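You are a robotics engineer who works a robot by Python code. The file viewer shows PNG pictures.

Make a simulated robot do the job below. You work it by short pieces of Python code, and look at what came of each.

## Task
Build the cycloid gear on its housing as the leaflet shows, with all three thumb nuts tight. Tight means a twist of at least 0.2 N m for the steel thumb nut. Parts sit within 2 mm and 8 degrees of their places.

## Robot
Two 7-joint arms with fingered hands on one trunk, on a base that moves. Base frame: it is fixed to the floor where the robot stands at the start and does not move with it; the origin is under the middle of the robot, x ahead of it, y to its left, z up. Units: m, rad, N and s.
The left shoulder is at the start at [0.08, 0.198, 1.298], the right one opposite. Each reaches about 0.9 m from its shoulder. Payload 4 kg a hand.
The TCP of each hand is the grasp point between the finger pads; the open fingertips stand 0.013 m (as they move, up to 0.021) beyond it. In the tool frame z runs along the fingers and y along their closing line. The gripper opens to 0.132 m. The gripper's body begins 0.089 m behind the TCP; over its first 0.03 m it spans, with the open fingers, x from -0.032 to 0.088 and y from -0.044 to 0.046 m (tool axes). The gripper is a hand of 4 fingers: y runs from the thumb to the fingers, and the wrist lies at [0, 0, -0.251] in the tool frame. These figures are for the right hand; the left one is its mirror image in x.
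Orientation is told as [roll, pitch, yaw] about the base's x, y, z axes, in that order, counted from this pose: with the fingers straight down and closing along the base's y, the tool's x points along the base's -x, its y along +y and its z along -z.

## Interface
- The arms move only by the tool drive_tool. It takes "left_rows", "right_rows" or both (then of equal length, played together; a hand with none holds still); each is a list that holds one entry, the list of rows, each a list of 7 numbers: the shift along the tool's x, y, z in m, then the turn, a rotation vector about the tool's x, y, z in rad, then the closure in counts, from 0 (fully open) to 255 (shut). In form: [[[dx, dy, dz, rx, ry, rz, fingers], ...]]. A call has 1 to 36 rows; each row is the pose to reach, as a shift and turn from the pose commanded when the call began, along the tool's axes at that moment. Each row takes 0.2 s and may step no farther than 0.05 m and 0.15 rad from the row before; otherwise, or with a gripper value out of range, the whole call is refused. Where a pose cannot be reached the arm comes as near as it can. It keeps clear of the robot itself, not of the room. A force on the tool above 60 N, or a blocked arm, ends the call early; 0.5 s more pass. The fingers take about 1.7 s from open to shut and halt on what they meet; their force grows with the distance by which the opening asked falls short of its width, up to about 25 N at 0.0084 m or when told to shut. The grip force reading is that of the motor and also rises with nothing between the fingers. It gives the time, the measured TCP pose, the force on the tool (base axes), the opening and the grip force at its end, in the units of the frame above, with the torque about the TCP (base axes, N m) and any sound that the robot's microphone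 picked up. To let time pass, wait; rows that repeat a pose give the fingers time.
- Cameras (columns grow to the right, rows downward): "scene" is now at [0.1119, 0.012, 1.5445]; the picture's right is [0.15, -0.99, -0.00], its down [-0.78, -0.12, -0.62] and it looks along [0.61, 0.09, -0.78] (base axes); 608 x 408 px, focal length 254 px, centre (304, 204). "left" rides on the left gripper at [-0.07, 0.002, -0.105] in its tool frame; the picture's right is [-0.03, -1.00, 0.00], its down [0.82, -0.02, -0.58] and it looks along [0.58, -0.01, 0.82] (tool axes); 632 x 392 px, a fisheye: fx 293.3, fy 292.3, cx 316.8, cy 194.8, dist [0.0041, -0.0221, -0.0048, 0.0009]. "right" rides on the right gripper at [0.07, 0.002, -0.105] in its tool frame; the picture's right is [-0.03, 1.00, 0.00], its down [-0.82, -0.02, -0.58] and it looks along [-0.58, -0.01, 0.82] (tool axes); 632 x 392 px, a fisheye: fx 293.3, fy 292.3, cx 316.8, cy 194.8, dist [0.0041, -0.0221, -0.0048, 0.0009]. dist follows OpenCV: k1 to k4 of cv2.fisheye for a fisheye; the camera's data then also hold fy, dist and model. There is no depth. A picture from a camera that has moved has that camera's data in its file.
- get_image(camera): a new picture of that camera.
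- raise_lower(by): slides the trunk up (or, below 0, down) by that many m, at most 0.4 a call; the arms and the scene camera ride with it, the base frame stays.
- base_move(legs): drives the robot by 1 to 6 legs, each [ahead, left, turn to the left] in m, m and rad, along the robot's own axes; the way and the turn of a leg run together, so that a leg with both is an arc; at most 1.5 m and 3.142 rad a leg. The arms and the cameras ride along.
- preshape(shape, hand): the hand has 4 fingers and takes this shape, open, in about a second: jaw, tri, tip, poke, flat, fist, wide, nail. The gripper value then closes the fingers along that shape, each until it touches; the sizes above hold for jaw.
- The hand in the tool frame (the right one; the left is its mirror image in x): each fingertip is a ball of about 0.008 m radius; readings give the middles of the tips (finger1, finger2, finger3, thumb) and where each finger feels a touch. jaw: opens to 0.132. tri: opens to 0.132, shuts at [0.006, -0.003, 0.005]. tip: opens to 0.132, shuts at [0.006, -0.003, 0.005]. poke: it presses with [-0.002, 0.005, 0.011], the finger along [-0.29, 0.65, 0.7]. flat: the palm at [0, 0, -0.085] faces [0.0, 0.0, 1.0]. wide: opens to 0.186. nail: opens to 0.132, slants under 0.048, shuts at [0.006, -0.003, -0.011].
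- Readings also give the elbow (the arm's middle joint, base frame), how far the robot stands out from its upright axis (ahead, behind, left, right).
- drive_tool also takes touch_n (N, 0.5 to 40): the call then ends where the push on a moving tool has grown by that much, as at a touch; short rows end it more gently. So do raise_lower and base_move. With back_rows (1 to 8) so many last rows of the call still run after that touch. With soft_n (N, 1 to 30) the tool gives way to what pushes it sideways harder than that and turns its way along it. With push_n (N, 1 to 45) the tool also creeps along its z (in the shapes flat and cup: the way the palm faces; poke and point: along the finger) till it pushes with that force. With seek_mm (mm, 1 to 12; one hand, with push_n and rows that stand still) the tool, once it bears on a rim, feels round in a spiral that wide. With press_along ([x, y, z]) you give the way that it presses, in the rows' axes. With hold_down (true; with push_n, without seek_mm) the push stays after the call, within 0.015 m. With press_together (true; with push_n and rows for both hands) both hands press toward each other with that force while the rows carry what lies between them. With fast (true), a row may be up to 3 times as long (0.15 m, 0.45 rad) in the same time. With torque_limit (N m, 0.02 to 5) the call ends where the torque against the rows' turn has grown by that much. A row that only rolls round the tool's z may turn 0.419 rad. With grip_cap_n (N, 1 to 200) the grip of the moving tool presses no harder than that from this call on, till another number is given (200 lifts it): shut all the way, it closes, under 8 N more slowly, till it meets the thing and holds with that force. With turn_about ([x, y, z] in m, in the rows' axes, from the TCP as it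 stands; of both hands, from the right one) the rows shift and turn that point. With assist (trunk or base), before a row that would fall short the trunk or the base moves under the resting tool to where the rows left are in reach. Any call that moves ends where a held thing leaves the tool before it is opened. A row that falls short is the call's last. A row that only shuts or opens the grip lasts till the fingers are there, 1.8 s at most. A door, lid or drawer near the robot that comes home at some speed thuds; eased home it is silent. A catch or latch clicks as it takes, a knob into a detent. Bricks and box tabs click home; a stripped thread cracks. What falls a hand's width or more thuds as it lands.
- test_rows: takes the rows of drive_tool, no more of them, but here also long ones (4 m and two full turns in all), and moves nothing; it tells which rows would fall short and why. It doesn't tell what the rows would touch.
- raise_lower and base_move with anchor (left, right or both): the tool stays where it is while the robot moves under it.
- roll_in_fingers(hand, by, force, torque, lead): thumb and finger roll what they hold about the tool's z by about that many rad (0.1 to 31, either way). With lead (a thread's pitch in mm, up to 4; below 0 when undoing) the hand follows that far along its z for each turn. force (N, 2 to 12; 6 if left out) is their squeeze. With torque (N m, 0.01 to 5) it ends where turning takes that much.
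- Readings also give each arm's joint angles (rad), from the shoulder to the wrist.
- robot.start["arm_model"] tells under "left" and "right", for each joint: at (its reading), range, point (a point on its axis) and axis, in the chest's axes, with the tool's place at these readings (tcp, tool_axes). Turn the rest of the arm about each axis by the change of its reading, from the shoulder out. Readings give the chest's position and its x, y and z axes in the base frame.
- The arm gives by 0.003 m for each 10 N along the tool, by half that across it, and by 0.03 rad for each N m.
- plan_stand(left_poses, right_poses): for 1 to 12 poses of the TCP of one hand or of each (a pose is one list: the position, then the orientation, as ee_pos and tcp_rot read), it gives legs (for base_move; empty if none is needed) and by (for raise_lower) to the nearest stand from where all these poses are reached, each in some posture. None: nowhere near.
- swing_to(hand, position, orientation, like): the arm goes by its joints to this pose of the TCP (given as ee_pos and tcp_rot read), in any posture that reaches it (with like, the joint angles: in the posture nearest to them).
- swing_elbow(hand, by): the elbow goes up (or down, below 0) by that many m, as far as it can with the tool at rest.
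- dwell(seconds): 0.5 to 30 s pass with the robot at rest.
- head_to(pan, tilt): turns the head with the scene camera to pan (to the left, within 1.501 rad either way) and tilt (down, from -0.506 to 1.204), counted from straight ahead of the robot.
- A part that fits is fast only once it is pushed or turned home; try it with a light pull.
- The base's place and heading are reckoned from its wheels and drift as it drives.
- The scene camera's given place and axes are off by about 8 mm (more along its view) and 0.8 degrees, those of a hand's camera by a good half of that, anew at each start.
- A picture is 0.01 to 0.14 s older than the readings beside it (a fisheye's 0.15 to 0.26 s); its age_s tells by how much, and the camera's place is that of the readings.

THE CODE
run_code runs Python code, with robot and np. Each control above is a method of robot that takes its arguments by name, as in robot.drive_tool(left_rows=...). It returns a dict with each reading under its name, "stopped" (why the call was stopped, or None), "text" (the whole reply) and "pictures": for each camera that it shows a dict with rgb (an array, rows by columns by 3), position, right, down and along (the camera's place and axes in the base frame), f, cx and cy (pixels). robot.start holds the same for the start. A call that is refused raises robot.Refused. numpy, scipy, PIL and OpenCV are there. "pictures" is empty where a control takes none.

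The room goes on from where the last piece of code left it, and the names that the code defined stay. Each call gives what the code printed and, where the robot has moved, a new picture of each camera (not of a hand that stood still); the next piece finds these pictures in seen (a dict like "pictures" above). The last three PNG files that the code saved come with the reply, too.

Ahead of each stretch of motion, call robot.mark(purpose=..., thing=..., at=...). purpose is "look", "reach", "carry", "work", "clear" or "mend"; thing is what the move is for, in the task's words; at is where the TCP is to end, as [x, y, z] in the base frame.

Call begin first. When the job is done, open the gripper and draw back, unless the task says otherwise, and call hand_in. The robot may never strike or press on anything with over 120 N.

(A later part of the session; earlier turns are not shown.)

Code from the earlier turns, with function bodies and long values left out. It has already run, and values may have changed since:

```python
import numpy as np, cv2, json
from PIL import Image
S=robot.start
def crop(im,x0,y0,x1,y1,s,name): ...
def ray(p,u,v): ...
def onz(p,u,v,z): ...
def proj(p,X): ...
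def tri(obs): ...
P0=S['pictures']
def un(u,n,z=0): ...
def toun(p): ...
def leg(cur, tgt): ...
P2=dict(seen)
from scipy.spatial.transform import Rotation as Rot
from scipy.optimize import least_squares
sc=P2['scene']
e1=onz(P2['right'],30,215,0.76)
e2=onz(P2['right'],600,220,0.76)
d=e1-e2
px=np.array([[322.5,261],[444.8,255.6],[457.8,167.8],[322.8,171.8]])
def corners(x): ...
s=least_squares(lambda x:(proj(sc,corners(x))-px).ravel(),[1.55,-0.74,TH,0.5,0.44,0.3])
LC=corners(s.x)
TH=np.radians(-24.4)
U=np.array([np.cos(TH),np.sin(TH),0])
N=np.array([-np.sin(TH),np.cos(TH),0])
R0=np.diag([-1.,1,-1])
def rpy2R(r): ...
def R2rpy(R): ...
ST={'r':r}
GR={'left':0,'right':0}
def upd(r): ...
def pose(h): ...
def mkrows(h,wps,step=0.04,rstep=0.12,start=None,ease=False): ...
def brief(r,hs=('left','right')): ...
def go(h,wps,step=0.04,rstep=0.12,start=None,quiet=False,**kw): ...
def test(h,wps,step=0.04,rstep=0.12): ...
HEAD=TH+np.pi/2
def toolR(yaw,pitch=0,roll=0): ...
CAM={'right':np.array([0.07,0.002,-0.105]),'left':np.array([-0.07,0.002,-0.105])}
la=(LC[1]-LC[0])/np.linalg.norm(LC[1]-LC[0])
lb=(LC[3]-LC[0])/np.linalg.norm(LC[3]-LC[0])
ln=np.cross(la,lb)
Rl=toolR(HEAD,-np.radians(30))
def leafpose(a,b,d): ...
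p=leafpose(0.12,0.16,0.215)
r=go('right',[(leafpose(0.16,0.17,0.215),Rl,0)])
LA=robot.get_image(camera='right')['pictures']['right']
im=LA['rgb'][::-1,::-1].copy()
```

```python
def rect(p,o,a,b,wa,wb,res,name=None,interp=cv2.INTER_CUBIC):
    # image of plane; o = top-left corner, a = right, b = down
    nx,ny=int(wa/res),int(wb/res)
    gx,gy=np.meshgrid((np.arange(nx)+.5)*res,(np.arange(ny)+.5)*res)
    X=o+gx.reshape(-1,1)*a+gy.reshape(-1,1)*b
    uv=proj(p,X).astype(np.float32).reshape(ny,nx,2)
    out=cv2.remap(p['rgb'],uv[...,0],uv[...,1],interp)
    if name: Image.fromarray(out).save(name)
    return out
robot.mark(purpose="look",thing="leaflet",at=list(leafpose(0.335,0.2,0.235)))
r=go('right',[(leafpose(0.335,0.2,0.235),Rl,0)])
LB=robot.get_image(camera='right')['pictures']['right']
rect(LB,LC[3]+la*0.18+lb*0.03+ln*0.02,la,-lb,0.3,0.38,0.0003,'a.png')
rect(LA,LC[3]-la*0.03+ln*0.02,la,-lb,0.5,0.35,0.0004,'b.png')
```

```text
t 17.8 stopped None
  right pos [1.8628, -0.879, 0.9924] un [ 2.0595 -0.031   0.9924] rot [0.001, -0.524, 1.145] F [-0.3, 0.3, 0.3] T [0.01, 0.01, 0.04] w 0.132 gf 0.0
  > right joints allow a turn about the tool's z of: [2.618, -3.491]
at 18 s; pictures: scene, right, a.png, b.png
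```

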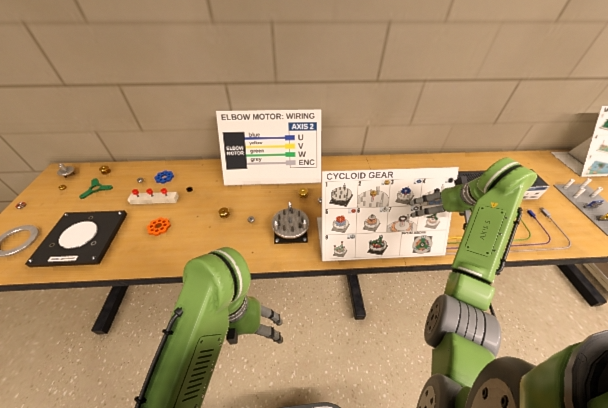

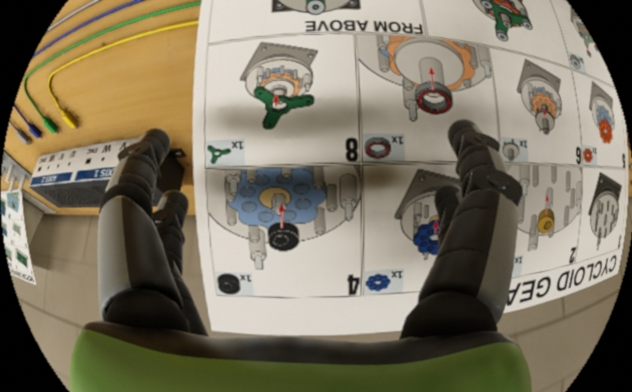

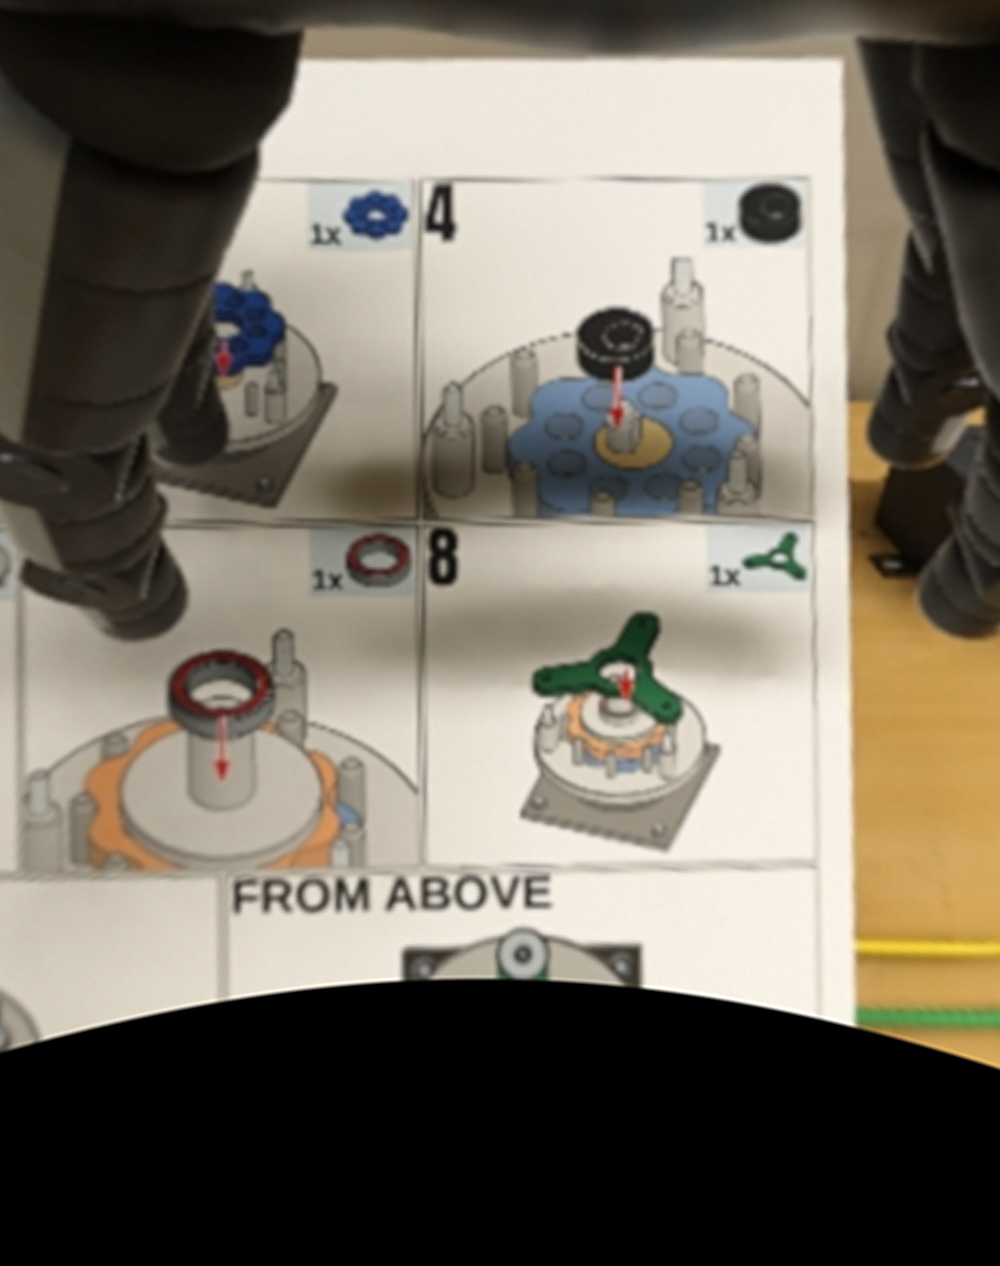

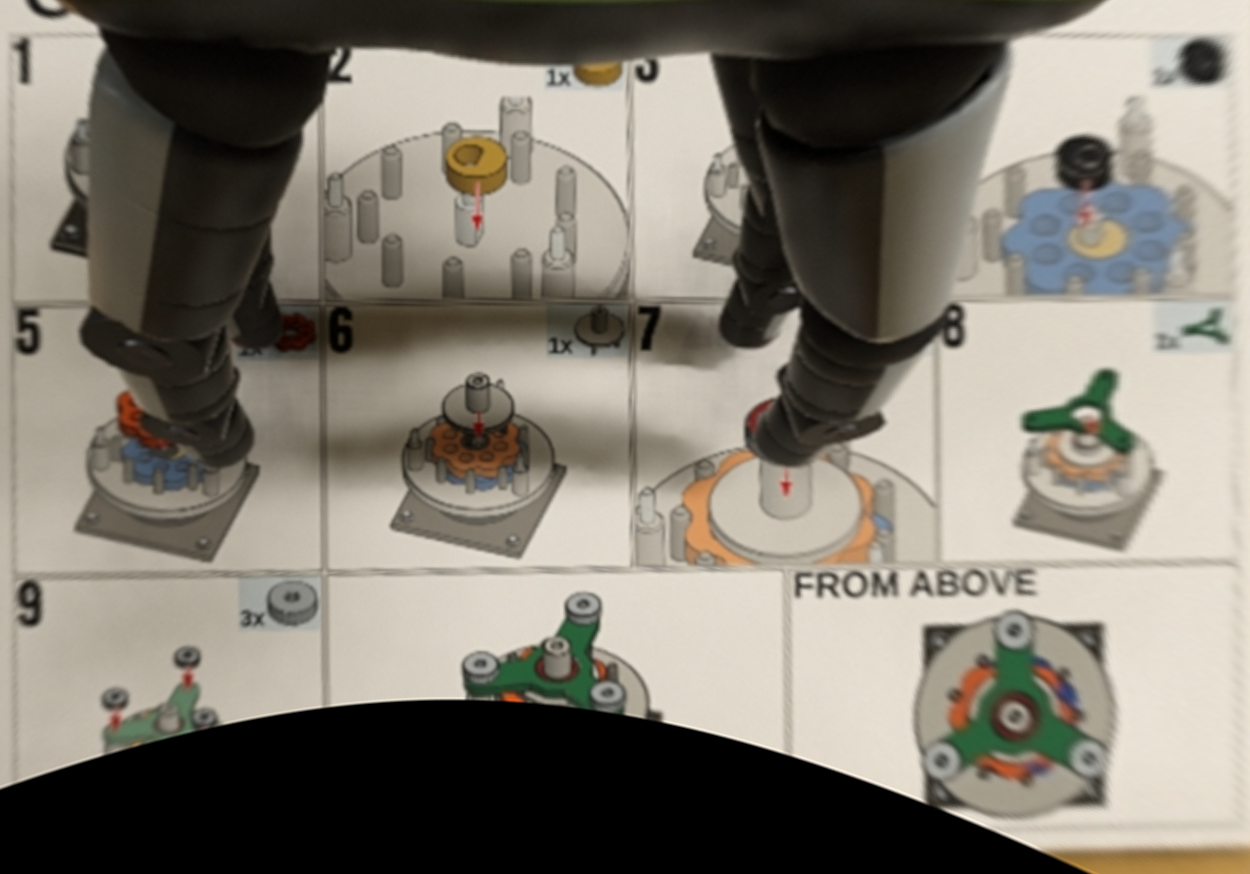

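```python
def stack(p_cam,n=6):
    ps=[robot.get_image(camera=p_cam)['pictures'][p_cam] for i in range(n)]
    p=dict(ps[-1]); p['rgb']=np.mean([q['rgb'].astype(np.float32) for q in ps],0).round().astype(np.uint8); return p
LB=stack('right',4)
im=LB['rgb'][::-1,::-1].copy()
c=im[392-300:392-165,632-365:632-200].astype(np.float32)
c=(255*(c/255)**0.7).astype(np.uint8)
Image.fromarray(cv2.resize(c,None,fx=7,fy=7,interpolation=cv2.INTER_CUBIC)).save('a.png')
im=LA['rgb'][::-1,::-1].copy()
crop(im,632-415,392-340,632-235,392-210,7,'b.png')
P3=stack('scene',4)
crop(P3['rgb'],180,150,400,270,6,'c.png')
```

```text
at 18 s; pictures: a.png, b.png, c.png
```

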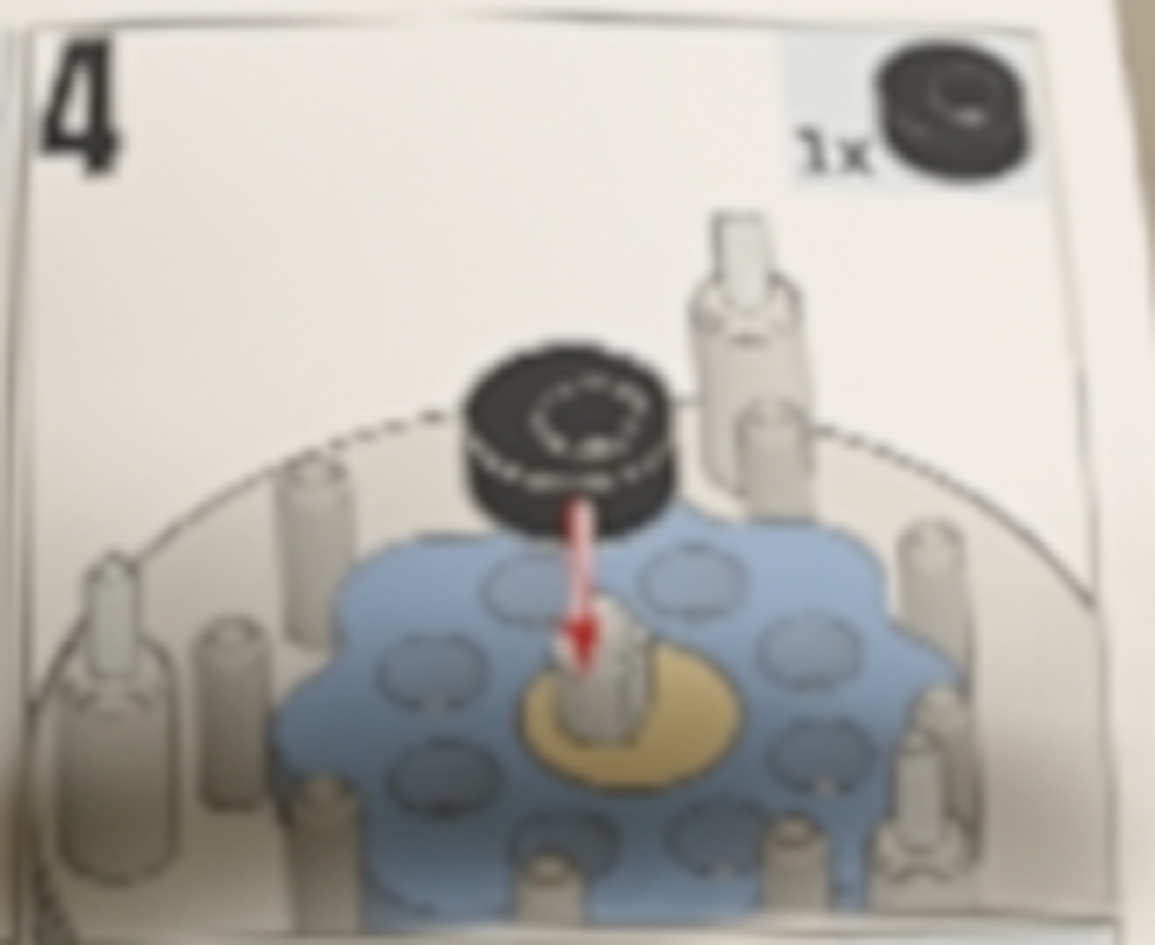

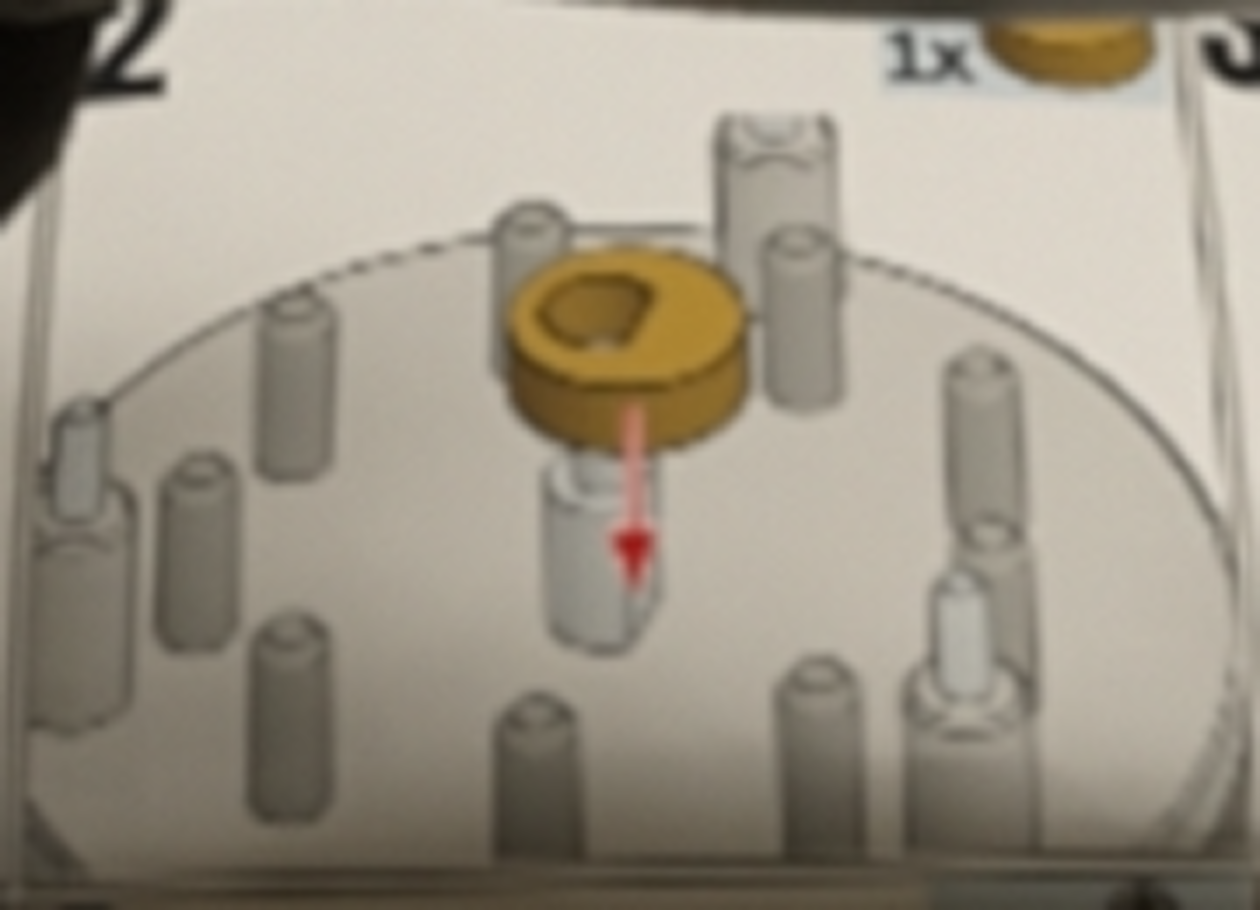

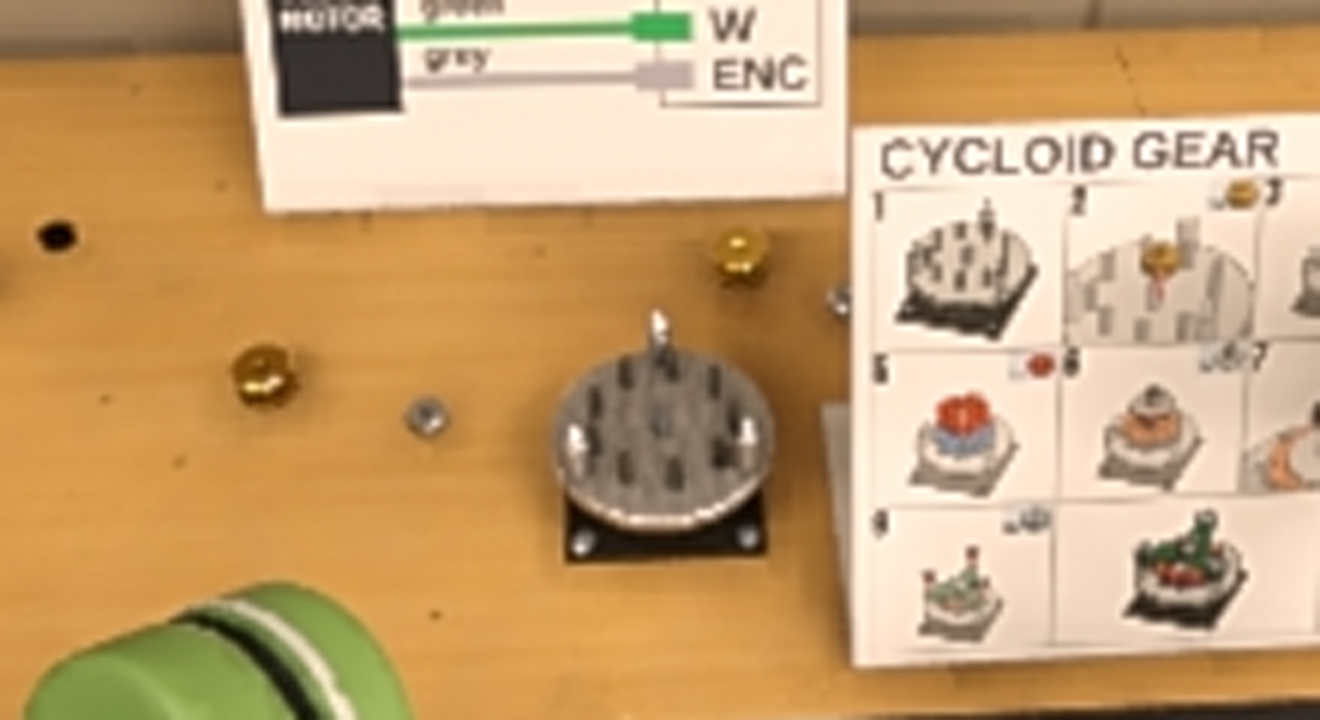

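```python
sc=P3
ZT=0.76
PX=dict(ecc=(62.7,187.5,0.005),blue=(165,177,0.005),black=(189.7,189.5,0.005),orange=(159.3,226.7,0.005),carrier=(66.5,170.5,0.02),bearing=(21.3,205.3,0.005),spider=(96.6,188,0.004),nutA=(140.4,180.4,0.005),nutB=(251.2,219.5,0.005),nutC=(320.5,200,0.005),housing=(290.6,223,0.045),rackL=(128,200,0.01),rackR=(179,197,0.01),knob1=(105.5,170,0.015),knob2=(224,212.5,0.015),knob3=(303.3,192.5,0.015),cornerBL=(53,163,0),edgeL=(0,286,0),edgeM=(290,273,0),wireBL=(224.3,185.3,0),wireBR=(320.6,182,0))
PP={}
for k,(u,v,h) in PX.items():
    PP[k]=onz(sc,u,v,ZT+h);print(k,toun(PP[k]))
print('robot',toun(list(r['robot x, y, heading'][:2])+[0]))
for n,(u,v) in dict(foot1=(101,333),foot1b=(120,287),foot2=(359,319),foot2b=(353,277)).items(): print(n,toun(onz(sc,u,v,0.03)))
for n,(u,v) in dict(bf=(350,57),bl=(275,120),br=(422,120),colL=(302,158),colR=(390,160)).items():
    for zz in (0.2,0.3): print(n,zz,onz(P0['left'],u,v,zz))
for k in ['ecc','carrier','blue','spider','housing']:
    for h,yaw in (('left',HEAD+np.pi),('right',HEAD)):
        try:
            q=robot.plan_stand(**{h+'_poses':[list(PP[k])+[0,0,(yaw+np.pi)%(2*np.pi)-np.pi]]});print(k,h,q['text'])
        except Exception as e: print(k,h,e)
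```

```text
ecc [0.5606 0.4038 0.765 ]
blue [1.0077 0.4572 0.765 ]
black [1.1504 0.3609 0.765 ]
orange [1.0876 0.1452 0.765 ]
carrier [0.5237 0.5124 0.78  ]
bearing [0.4524 0.2948 0.765 ]
spider [0.7177 0.3937 0.764 ]
nutA [0.8992 0.4374 0.765 ]
nutB [1.4492 0.1651 0.765 ]
nutC [1.7422 0.2635 0.765 ]
housing [1.6108 0.1051 0.805 ]
rackL [0.9023 0.3    0.77  ]
rackR [1.1193 0.308  0.77  ]
knob1 [0.7057 0.5136 0.775 ]
knob2 [1.3355 0.2002 0.775 ]
knob3 [1.6686 0.3046 0.775 ]
cornerBL [0.3877 0.6066 0.76  ]
edgeL [ 0.6447 -0.0814  0.76  ]
edgeM [ 1.6048 -0.0809  0.76  ]
wireBL [1.3017 0.388  0.76  ]
wireBR [1.7548 0.3892 0.76  ]
robot [ 1.6249 -0.6374  0.    ]
foot1 [0.5185 0.0063 0.03  ]
foot1b [0.5003 0.2801 0.03  ]
foot2 [1.9764 0.0111 0.03  ]
foot2b [1.9903 0.2764 0.03  ]
bf 0.2 [0.25   0.0004 0.2   ]
bf 0.3 [0.2642 0.0119 0.3   ]
bl 0.2 [0.0456 0.221  0.2   ]
bl 0.3 [0.0835 0.2068 0.3   ]
br 0.2 [ 0.0666 -0.2482  0.2   ]
br 0.3 [ 0.1021 -0.2078  0.3   ]
colL 0.2 [-0.0891  0.1363  0.2   ]
colL 0.3 [-0.0356  0.132   0.3   ]
colR 0.2 [-0.0868 -0.1615  0.2   ]
colR 0.3 [-0.0335 -0.1312  0.3   ]
ecc left legs: [[0.525, 0.675, 0.0]]
by: -0.2
ecc right legs: [[0.375, 0.975, 0.0], [0.0, 0.0, 1.047]]
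by: -0.3
carrier left legs: [[0.525, 0.75, 0.0], [0.0, 0.0, -0.524]]
by: -0.2
carrier right legs: None
by: None
blue left legs: [[0.525, 0.3, 0.0], [0.0, 0.0, -0.262]]
by: -0.1
blue right legs: [[0.525, 0.6, 0.0], [0.0, 0.0, 0.262]]
by: -0.2
spider left legs: [[0.525, 0.525, 0.0]]
by: -0.2
spider right legs: [[0.525, 0.75, 0.0], [0.0, 0.0, 0.262]]
by: -0.2
housing left legs: [[0.225, -0.15, 0.0]]
by: 0.0
housing right legs: [[0.225, 0.075, 0.0]]
by: 0.0
at 18 s; pictures: scene
```

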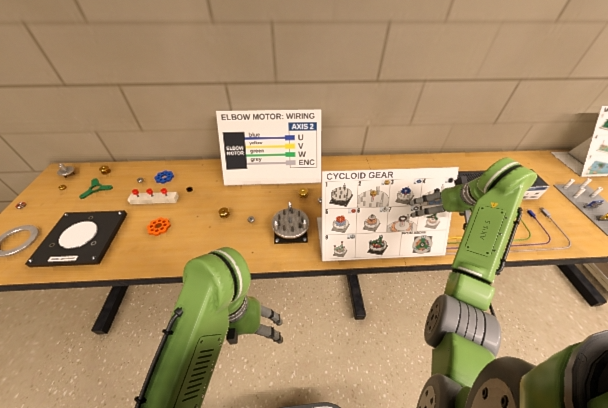

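```python
AM=S['arm_model']
def fk(h,q):
    m=AM[h];R=np.eye(3);t=np.zeros(3);pts=[]
    for i in range(7):
        a=np.array(m['axis'][i]);a=a/np.linalg.norm(a);p=np.array(m['point'][i])
        pts.append(R@p+t)
        Ri=Rot.from_rotvec(a*(q[i]-m['at'][i])).as_matrix()
        t=t+R@(p-Ri@p);R=R@Ri
    return R@np.array(m['tcp'])+t,R@np.array(m['tool_axes']).T,pts
def chest(r=None):
    r=r or ST['r'];return np.array(r['chest position']),np.array(r['chest axes']).T
c,Cx=chest();print(Cx)
for h in ('left','right'):
    p,R,pts=fk(h,r[h+'_joint angles']);print(c+Cx@p,c+Cx.T@p,r[h+'_ee_pos'])
def ik(h,p,R,q0):
    rg=np.array(AM[h]['range']);q0=np.clip(q0,rg[:,0]+.03,rg[:,1]-.03)
    def f(q):
        pp,RR,_=fk(h,q);return np.r_[pp-p,0.2*Rot.from_matrix(RR@R.T).as_rotvec(),0.0005*(q-q0)]
    s=least_squares(f,q0,bounds=(rg[:,0]+.02,rg[:,1]-.02));return s.x,np.linalg.norm(s.fun[:6])
for h,yaw in(('right',0),('left',np.pi)):
  for dz in (-0.5,-0.4,-0.3):
    out=[]
    for d in (0.1,0.15,0.2,0.3,0.4,0.5,0.55,0.6,0.63,0.66):
        q0=np.array([0,-0.3,0.8,1.0,1.5,2.0,0.4])
        q,e=ik(h,np.array([0.08+d,-0.198 if h=='right' else .198,dz]),rpy2R([0,0,yaw]),q0);out.append((d,round(e,3)))
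        if d==0.4: qq=q
    print(h,dz,out,qq)
```

```text
[[ 0.365  -0.931   0.0014]
 [ 0.931   0.365   0.0009]
 [-0.0014  0.001   1.    ]]
[ 1.2377 -0.9397  0.9544] [ 1.4212 -1.4991  0.9552] [1.238, -0.9387, 0.9555]
[ 1.8625 -0.8786  0.9917] [ 1.0043 -1.9684  0.9934] [1.8628, -0.879, 0.9924]
right -0.5 [(0.1, np.float64(0.0)), (0.15, np.float64(0.0)), (0.2, np.float64(0.0)), (0.3, np.float64(0.0)), (0.4, np.float64(0.0)), (0.5, np.float64(0.0)), (0.55, np.float64(0.0)), (0.6, np.float64(0.002)), (0.63, np.float64(0.02)), (0.66, np.float64(0.039))] [ 0.0013 -0.1789  0.784   1.1936  2.3274  2.2595  0.7552]
right -0.4 [(0.1, np.float64(0.0)), (0.15, np.float64(0.0)), (0.2, np.float64(0.0)), (0.3, np.float64(0.0)), (0.4, np.float64(0.0)), (0.5, np.float64(0.0)), (0.55, np.float64(0.0)), (0.6, np.float64(0.0)), (0.63, np.float64(0.001)), (0.66, np.float64(0.019))] [ 0.0013 -0.2563  1.1204  1.1389  2.0152  2.6741  0.443 ]
right -0.3 [(0.1, np.float64(0.056)), (0.15, np.float64(0.047)), (0.2, np.float64(0.043)), (0.3, np.float64(0.025)), (0.4, np.float64(0.007)), (0.5, np.float64(0.0)), (0.55, np.float64(0.0)), (0.6, np.float64(0.0)), (0.63, np.float64(0.0)), (0.66, np.float64(0.01))] [ 0.0012 -0.3491  1.6381  0.7882  1.8636  2.8423  0.2916]
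left -0.5 [(0.1, np.float64(0.0)), (0.15, np.float64(0.0)), (0.2, np.float64(0.0)), (0.3, np.float64(0.0)), (0.4, np.float64(0.0)), (0.5, np.float64(0.0)), (0.55, np.float64(0.0)), (0.6, np.float64(0.002)), (0.63, np.float64(0.021)), (0.66, np.float64(0.039))] [ 0.0011 -0.1787  0.7839  1.1935  2.327   2.2597  0.7554]
left -0.4 [(0.1, np.float64(0.0)), (0.15, np.float64(0.0)), (0.2, np.float64(0.0)), (0.3, np.float64(0.0)), (0.4, np.float64(0.0)), (0.5, np.float64(0.0)), (0.55, np.float64(0.0)), (0.6, np.float64(0.0)), (0.63, np.float64(0.001)), (0.66, np.float64(0.019))] [ 0.0011 -0.2561  1.1204  1.1385  2.0149  2.6742  0.4432]
left -0.3 [(0.1, np.float64(0.056)), (0.15, np.float64(0.047)), (0.2, np.float64(0.043)), (0.3, np.float64(0.026)), (0.4, np.float64(0.007)), (0.5, np.float64(0.0)), (0.55, np.float64(0.0)), (0.6, np.float64(0.0)), (0.63, np.float64(0.0)), (0.66, np.float64(0.01))] [ 0.0011 -0.3485  1.6381  0.7874  1.8634  2.8423  0.2918]
at 18 s; pictures: none, as the robot has not moved
```

```python
def rb(a,l,z,r=None):
    x,y,hh=(r or ST['r'])['robot x, y, heading']
    return np.array([x+a*np.cos(hh)-l*np.sin(hh),y+a*np.sin(hh)+l*np.cos(hh),z])
def heading(): return ST['r']['robot x, y, heading'][2]
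def resample(rows,n):
    A=np.array([[0]*6+[rows[0][6]]]+rows);m=len(rows)
    out=[]
    for i in range(1,n+1):
        t=i*m/n;k=min(int(np.floor(t)),m-1);f=t-k
        p=A[k,:3]*(1-f)+A[k+1,:3]*f
        Ra=Rot.from_rotvec(A[k,3:6]);Rb=Rot.from_rotvec(A[k+1,3:6])
        rv=(Ra*Rot.from_rotvec((Ra.inv()*Rb).as_rotvec()*f)).as_rotvec()
        out.append([float(x) for x in list(p)+list(rv)]+[float(round(A[k,6]*(1-f)+A[k+1,6]*f))])
    return out
def go2(wl,wr,step=0.04,rstep=0.13,dry=False,**kw):
    a=mkrows('left',wl,step,rstep);b=mkrows('right',wr,step,rstep);n=max(len(a),len(b))
    a=resample(a,n) if len(a)<n else a; b=resample(b,n) if len(b)<n else b
    if dry:
        print(n,robot.test_rows(left_rows=[a],right_rows=[b])['text']);return
    r=upd(robot.drive_tool(left_rows=[a],right_rows=[b],**kw));GR['left']=a[-1][6];GR['right']=b[-1][6];brief(r);return r
def drive(*tg):
    cur=ST['r']['robot x, y, heading'];L=[]
    for t in tg:
        w=list(un(t[0],t[1])[:2])+[HEAD+(t[2] if len(t)>2 else 0)];L.append(leg(cur,w));cur=w
    r=upd(robot.base_move(legs=L));b=r['robot x, y, heading'];print('base',toun([b[0],b[1],0]),b[2]-HEAD);brief(r);return r
hh=heading()
wl=[(rb(0.34,0.17,0.95),toolR(hh+np.pi/2),0),(rb(0.37,0.24,0.94),toolR(hh+np.pi),0)]
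wr=[(rb(0.46,-0.33,0.98),toolR(hh,-0.25),0),(rb(0.35,-0.17,0.94),toolR(hh),0)]
go2(wl,wr,rstep=0.145,dry=True)
```

```text
22 left hand would fall short: row 21, 22 (row 21: the arm would meet the robot's body; short by 0.007 m and 0.157 rad; the last pose is in reach with the trunk moved by 0.05 m; with assist the robot looks for a place from which the rows are in reach)
right hand would fall short: row 16, 17, 18, 19, 20, 21, 22 (row 16: the arm would meet the robot's body; short by 0.008 m and 0.017 rad; another posture of the arm reaches the last pose; with assist the robot looks for a place from which the rows are in reach)
left fingertips at the last pose, as now bent (base frame): [[1.191, -0.864, 0.935], [1.204, -0.831, 0.935], [1.066, -0.776, 0.935], [1.053, -0.81, 0.935]]
right fingertips at the last pose, as now bent (base frame): [[1.427, -0.979, 0.934], [1.44, -0.946, 0.934], [1.577, -1.0, 0.934], [1.564, -1.034, 0.934]]
at 18 s; pictures: scene
```

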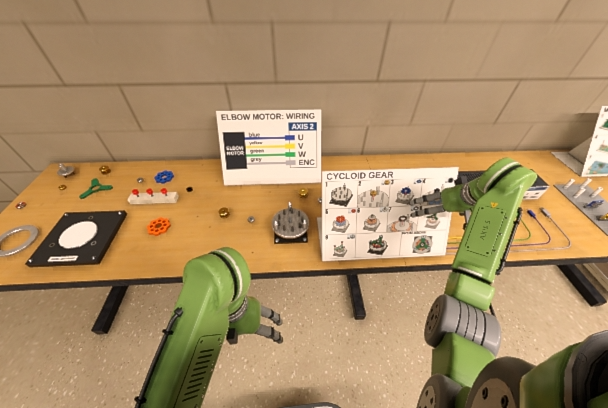

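```python
wl=[(rb(0.37,0.17,0.93),toolR(hh+np.pi/2),0),(rb(0.42,0.24,0.92),toolR(hh+np.pi),0)]
wr=[(rb(0.48,-0.31,0.96),toolR(hh,-0.25),0),(rb(0.42,-0.16,0.92),toolR(hh),0)]
go2(wl,wr,rstep=0.145,dry=True)
print(toun(wr[0][0]),toun(wr[1][0]))
```

```text
22 every row is in reach
left fingertips at the last pose, as now bent (base frame): [[1.209, -0.818, 0.915], [1.222, -0.784, 0.915], [1.085, -0.73, 0.915], [1.072, -0.763, 0.915]]
right fingertips at the last pose, as now bent (base frame): [[1.443, -0.91, 0.914], [1.456, -0.877, 0.914], [1.594, -0.932, 0.914], [1.581, -0.965, 0.914]]
[ 1.9115 -0.143   0.96  ] [ 1.7646 -0.2102  0.92  ]
at 18 s; pictures: scene
```

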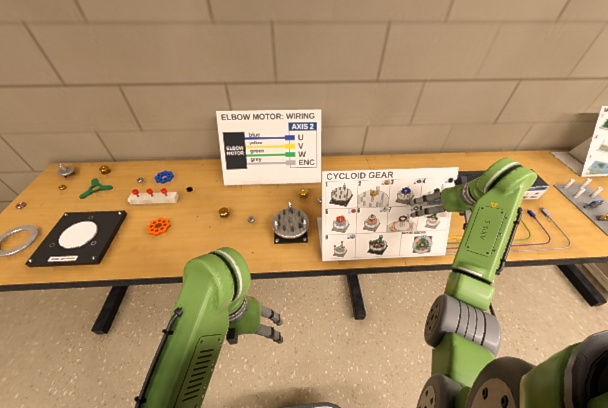

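```python
robot.mark(purpose="clear",thing="leaflet",at=list(wr[1][0]))
go2(wl,wr,rstep=0.145)
robot.mark(purpose="look",thing="housing",at=list(un(1.56,0.09,0.92)))
r=drive((1.44,-0.53),(1.40,-0.33))
r=upd(robot.head_to(pan=0.0,tilt=1.1))
```

```text
t 23.4 stopped None
  left pos [1.1454, -0.7737, 0.9189] un [ 1.3627 -0.2314  0.9189] rot [0.0, 0.006, -1.948] F [-0.4, 0.7, -0.4] T [0.01, 0.02, -0.01] w 0.132 gf 0.0
  right pos [1.5171, -0.9212, 0.9195] un [ 1.7621 -0.2122  0.9195] rot [-0.001, 0.002, 1.194] F [0.6, 0.8, -0.2] T [-0.03, 0.01, -0.03] w 0.132 gf 0.1
  > left joints allow a turn about the tool's z of: [0.698, -2.793]
  > right joints allow a turn about the tool's z of: [2.618, -3.665]
base [ 1.3988 -0.3403  0.    ] 0.007064010691719691
t 27.1 stopped None
  left pos [1.0894, -0.4029, 0.9187] un [1.1585 0.0831 0.9187] rot [0.001, 0.0, -1.996] F [-0.6, 0.0, -0.2] T [0.02, -0.01, -0.02] w 0.132 gf 0.0
  right pos [1.4535, -0.568, 0.9187] un [1.5583 0.0832 0.9187] rot [-0.001, 0.001, 1.145] F [-0.4, 0.1, 0.3] T [-0.01, 0.0, -0.02] w 0.132 gf 0.0
at 28 s; pictures: scene, right, left
```

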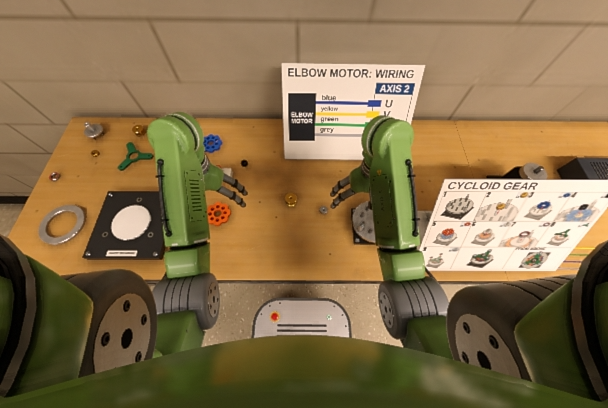

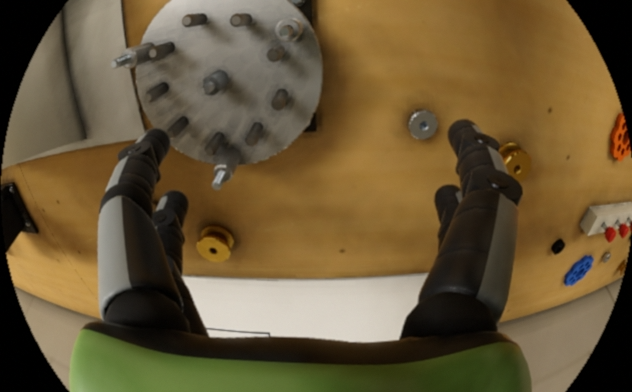

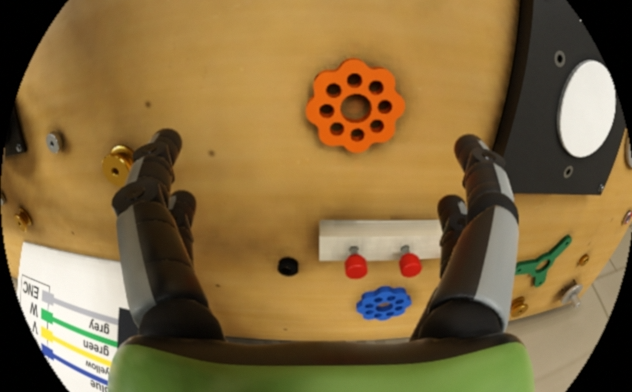

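```python
P4=dict(seen)
R_,L_,S_=P4['right'],P4['left'],P4['scene']
print('nutB',*[f(tri([(R_,423.3,124.7),(L_,54.5,141.5)])) for f in (lambda x:toun(x[0]),lambda x:x[1])])
print('black',*[f(tri([(R_,558,246),(L_,288.3,266.3)])) for f in (lambda x:toun(x[0]),lambda x:x[1])])
print('blue',*[f(tri([(R_,579,270),(L_,384,303)])) for f in (lambda x:toun(x[0]),lambda x:x[1])])
print('knot',*[f(tri([(R_,549.5,109),(L_,148,104)])) for f in (lambda x:toun(x[0]),lambda x:x[1])])
print('knot2',*[f(tri([(R_,568,157),(L_,211.5,153)])) for f in (lambda x:toun(x[0]),lambda x:x[1])])
crop(R_['rgb'],100,0,340,200,5,'a.png')
crop(L_['rgb'],295,50,415,165,8,'b.png')
crop(L_['rgb'],260,240,430,330,7,'c.png')
```

```text
nutB [1.4685 0.1053 0.7937] [0.0018945535611289367, 0.0018945535611289417]
black [1.1883 0.2837 0.7929] [4.054454719555012e-05, 4.054454719530085e-05]
blue [1.0554 0.3668 0.7935] [0.0015076869158997643, 0.0015076869158997966]
knot [1.3154 0.0791 0.7866] [0.002979830586265666, 0.0029798305862656503]
knot2 [1.2565 0.133  0.788 ] [0.001830209804555973, 0.001830209804555857]
at 28 s; pictures: a.png, b.png, c.png
```

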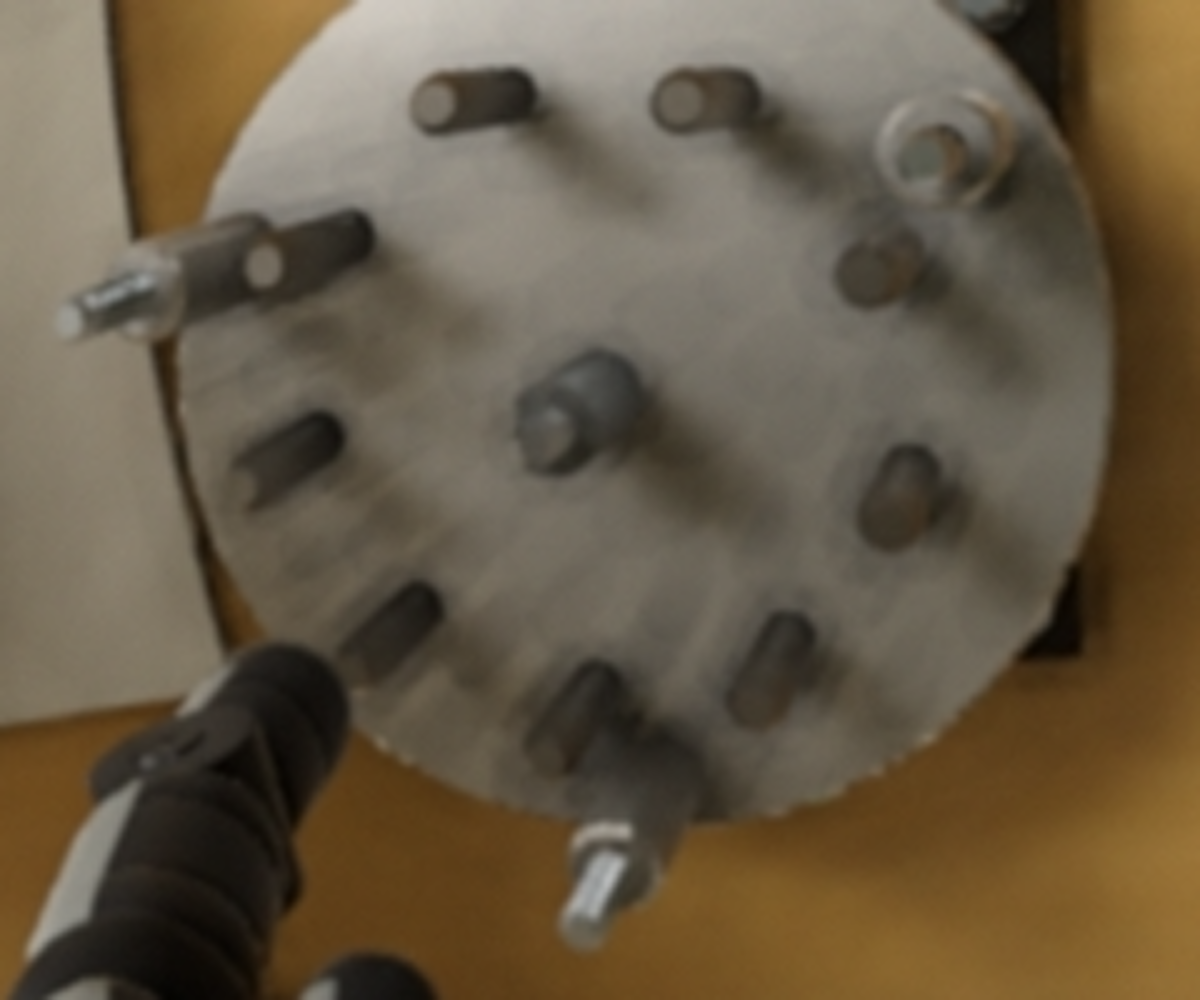

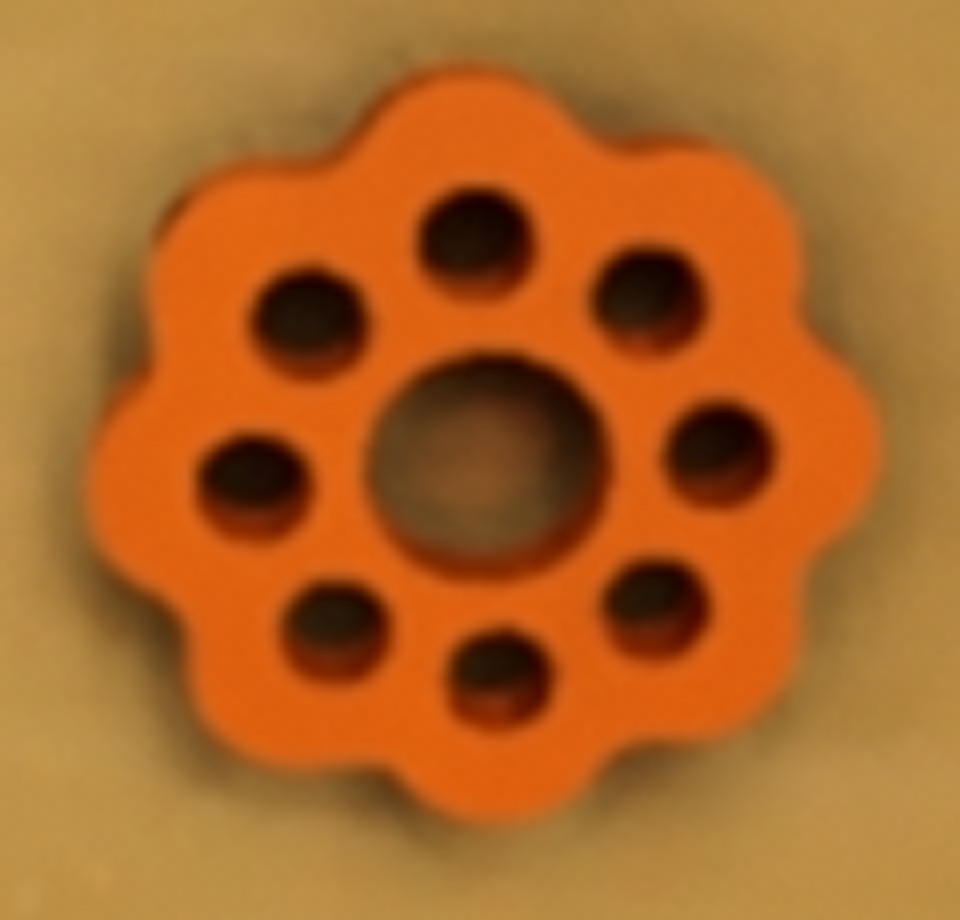

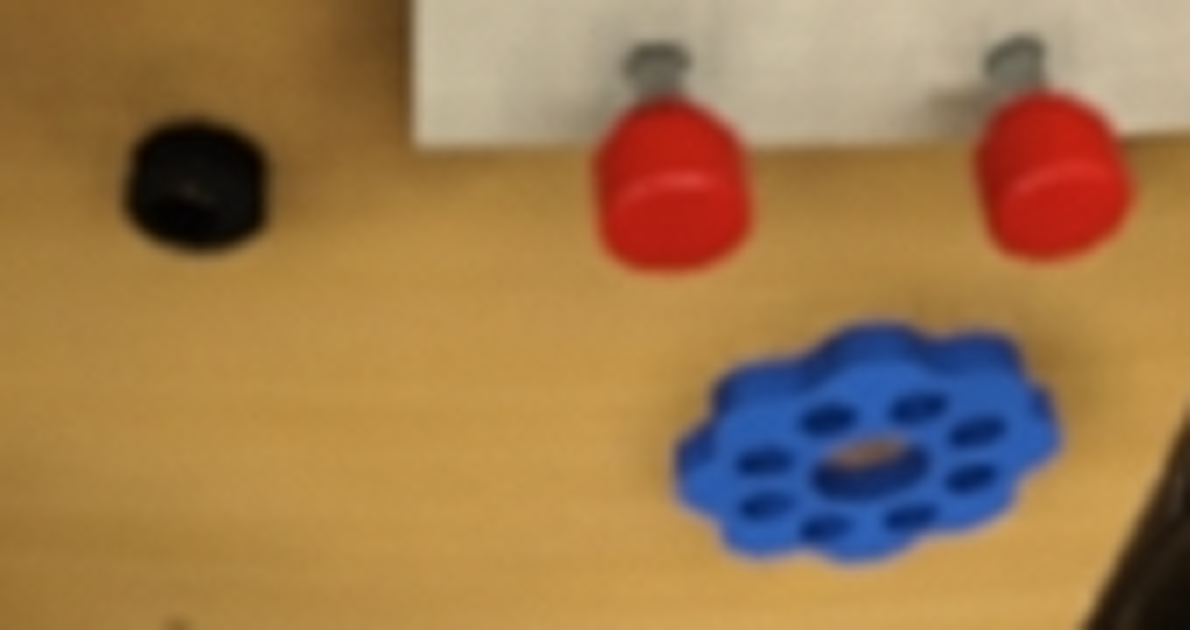

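```python
def enh(im,x0,y0,x1,y1,s,name,g=1.0,lo=None,hi=None):
    c=im[y0:y1,x0:x1].astype(np.float32)
    c=cv2.resize(c,None,fx=s,fy=s,interpolation=cv2.INTER_CUBIC)
    lo=np.percentile(c,0.5) if lo is None else lo;hi=np.percentile(c,99.7) if hi is None else hi
    c=np.clip((c-lo)/(hi-lo),0,1)**g*255
    c=c.astype(np.uint8)
    if name: Image.fromarray(c).save(name)
    return c
enh(R_['rgb'],190,58,245,108,18,'a.png')
tops=np.array([[437,105],[680,103],[865,278],[892,520],[757,700],[552,748],[357,668],[250,485],[265,268]])/5+[100,0]-0.4
bots=np.array([[510,95],[730,92],[895,258],[912,472],[787,636],[598,685],[420,606],[320,436],[348,235]])/5+[100,0]-0.4
studs=np.array([[922,162],[582,928],[72,322]])/5+[100,0]-0.4
for z in (0.83,0.84,0.85):
    X=np.array([toun(onz(R_,u,v,z)) for u,v in tops]);c=X.mean(0);print(z,c,np.linalg.norm(X-c,axis=1),np.degrees(np.arctan2(*(X-c)[:,1::-1].T)))
for z in (0.82,0.83):
    X=np.array([toun(onz(R_,u,v,z)) for u,v in bots]);c=X.mean(0);print(z,c,np.linalg.norm(X-c,axis=1))
for z in (0.86,0.87):
    X=np.array([toun(onz(R_,u,v,z)) for u,v in studs]);c=X.mean(0);print(z,c,np.linalg.norm(X-c,axis=1),np.degrees(np.arctan2(*(X-c)[:,1::-1].T)))
def top(p,c,w,res,name=None,g=None):
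    c=np.array(c);out=rect(p,c-U*w/2+N*w/2,U,-N,w,w,res)
    if g: out=enh(out,0,0,out.shape[1],out.shape[0],1,None,g)
    if name: Image.fromarray(out).save(name)
    return out
co=onz(L_,355.7,108,0.795);print(toun(co))
top(L_,co,0.1,0.0001,'b.png')
```

```text
0.83 [1.6356 0.0563 0.83  ] [0.0506 0.0504 0.0503 0.0511 0.0504 0.0499 0.0505 0.05   0.0512] [ -79.1071 -119.0876 -159.5139  160.954   120.9767   80.9722   40.7312
    1.0331  -38.248 ]
0.84 [1.6317 0.054  0.84  ] [0.048  0.0478 0.0477 0.0485 0.0478 0.0473 0.0479 0.0474 0.0486] [ -79.1071 -119.0876 -159.5139  160.954   120.9767   80.9722   40.7312
    1.0331  -38.248 ]
0.85 [1.6277 0.0518 0.85  ] [0.0454 0.0452 0.0451 0.0458 0.0452 0.0447 0.0453 0.0448 0.0459] [ -79.1071 -119.0876 -159.5139  160.954   120.9767   80.9722   40.7312
    1.0331  -38.248 ]
0.82 [1.6299 0.0531 0.82  ] [0.0469 0.0477 0.0469 0.0473 0.0468 0.0473 0.0469 0.0473 0.0474]
0.83 [1.6265 0.0512 0.83  ] [0.0446 0.0453 0.0446 0.045  0.0445 0.045  0.0446 0.0449 0.0451]
0.86 [1.633  0.0547 0.86  ] [0.0649 0.0646 0.0652] [-149.6267   90.7743  -29.2065]
0.87 [1.6285 0.0522 0.87  ] [0.061  0.0607 0.0612] [-149.6267   90.7743  -29.2065]
[1.1275 0.0879 0.795 ]
at 28 s; pictures: a.png, b.png
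```

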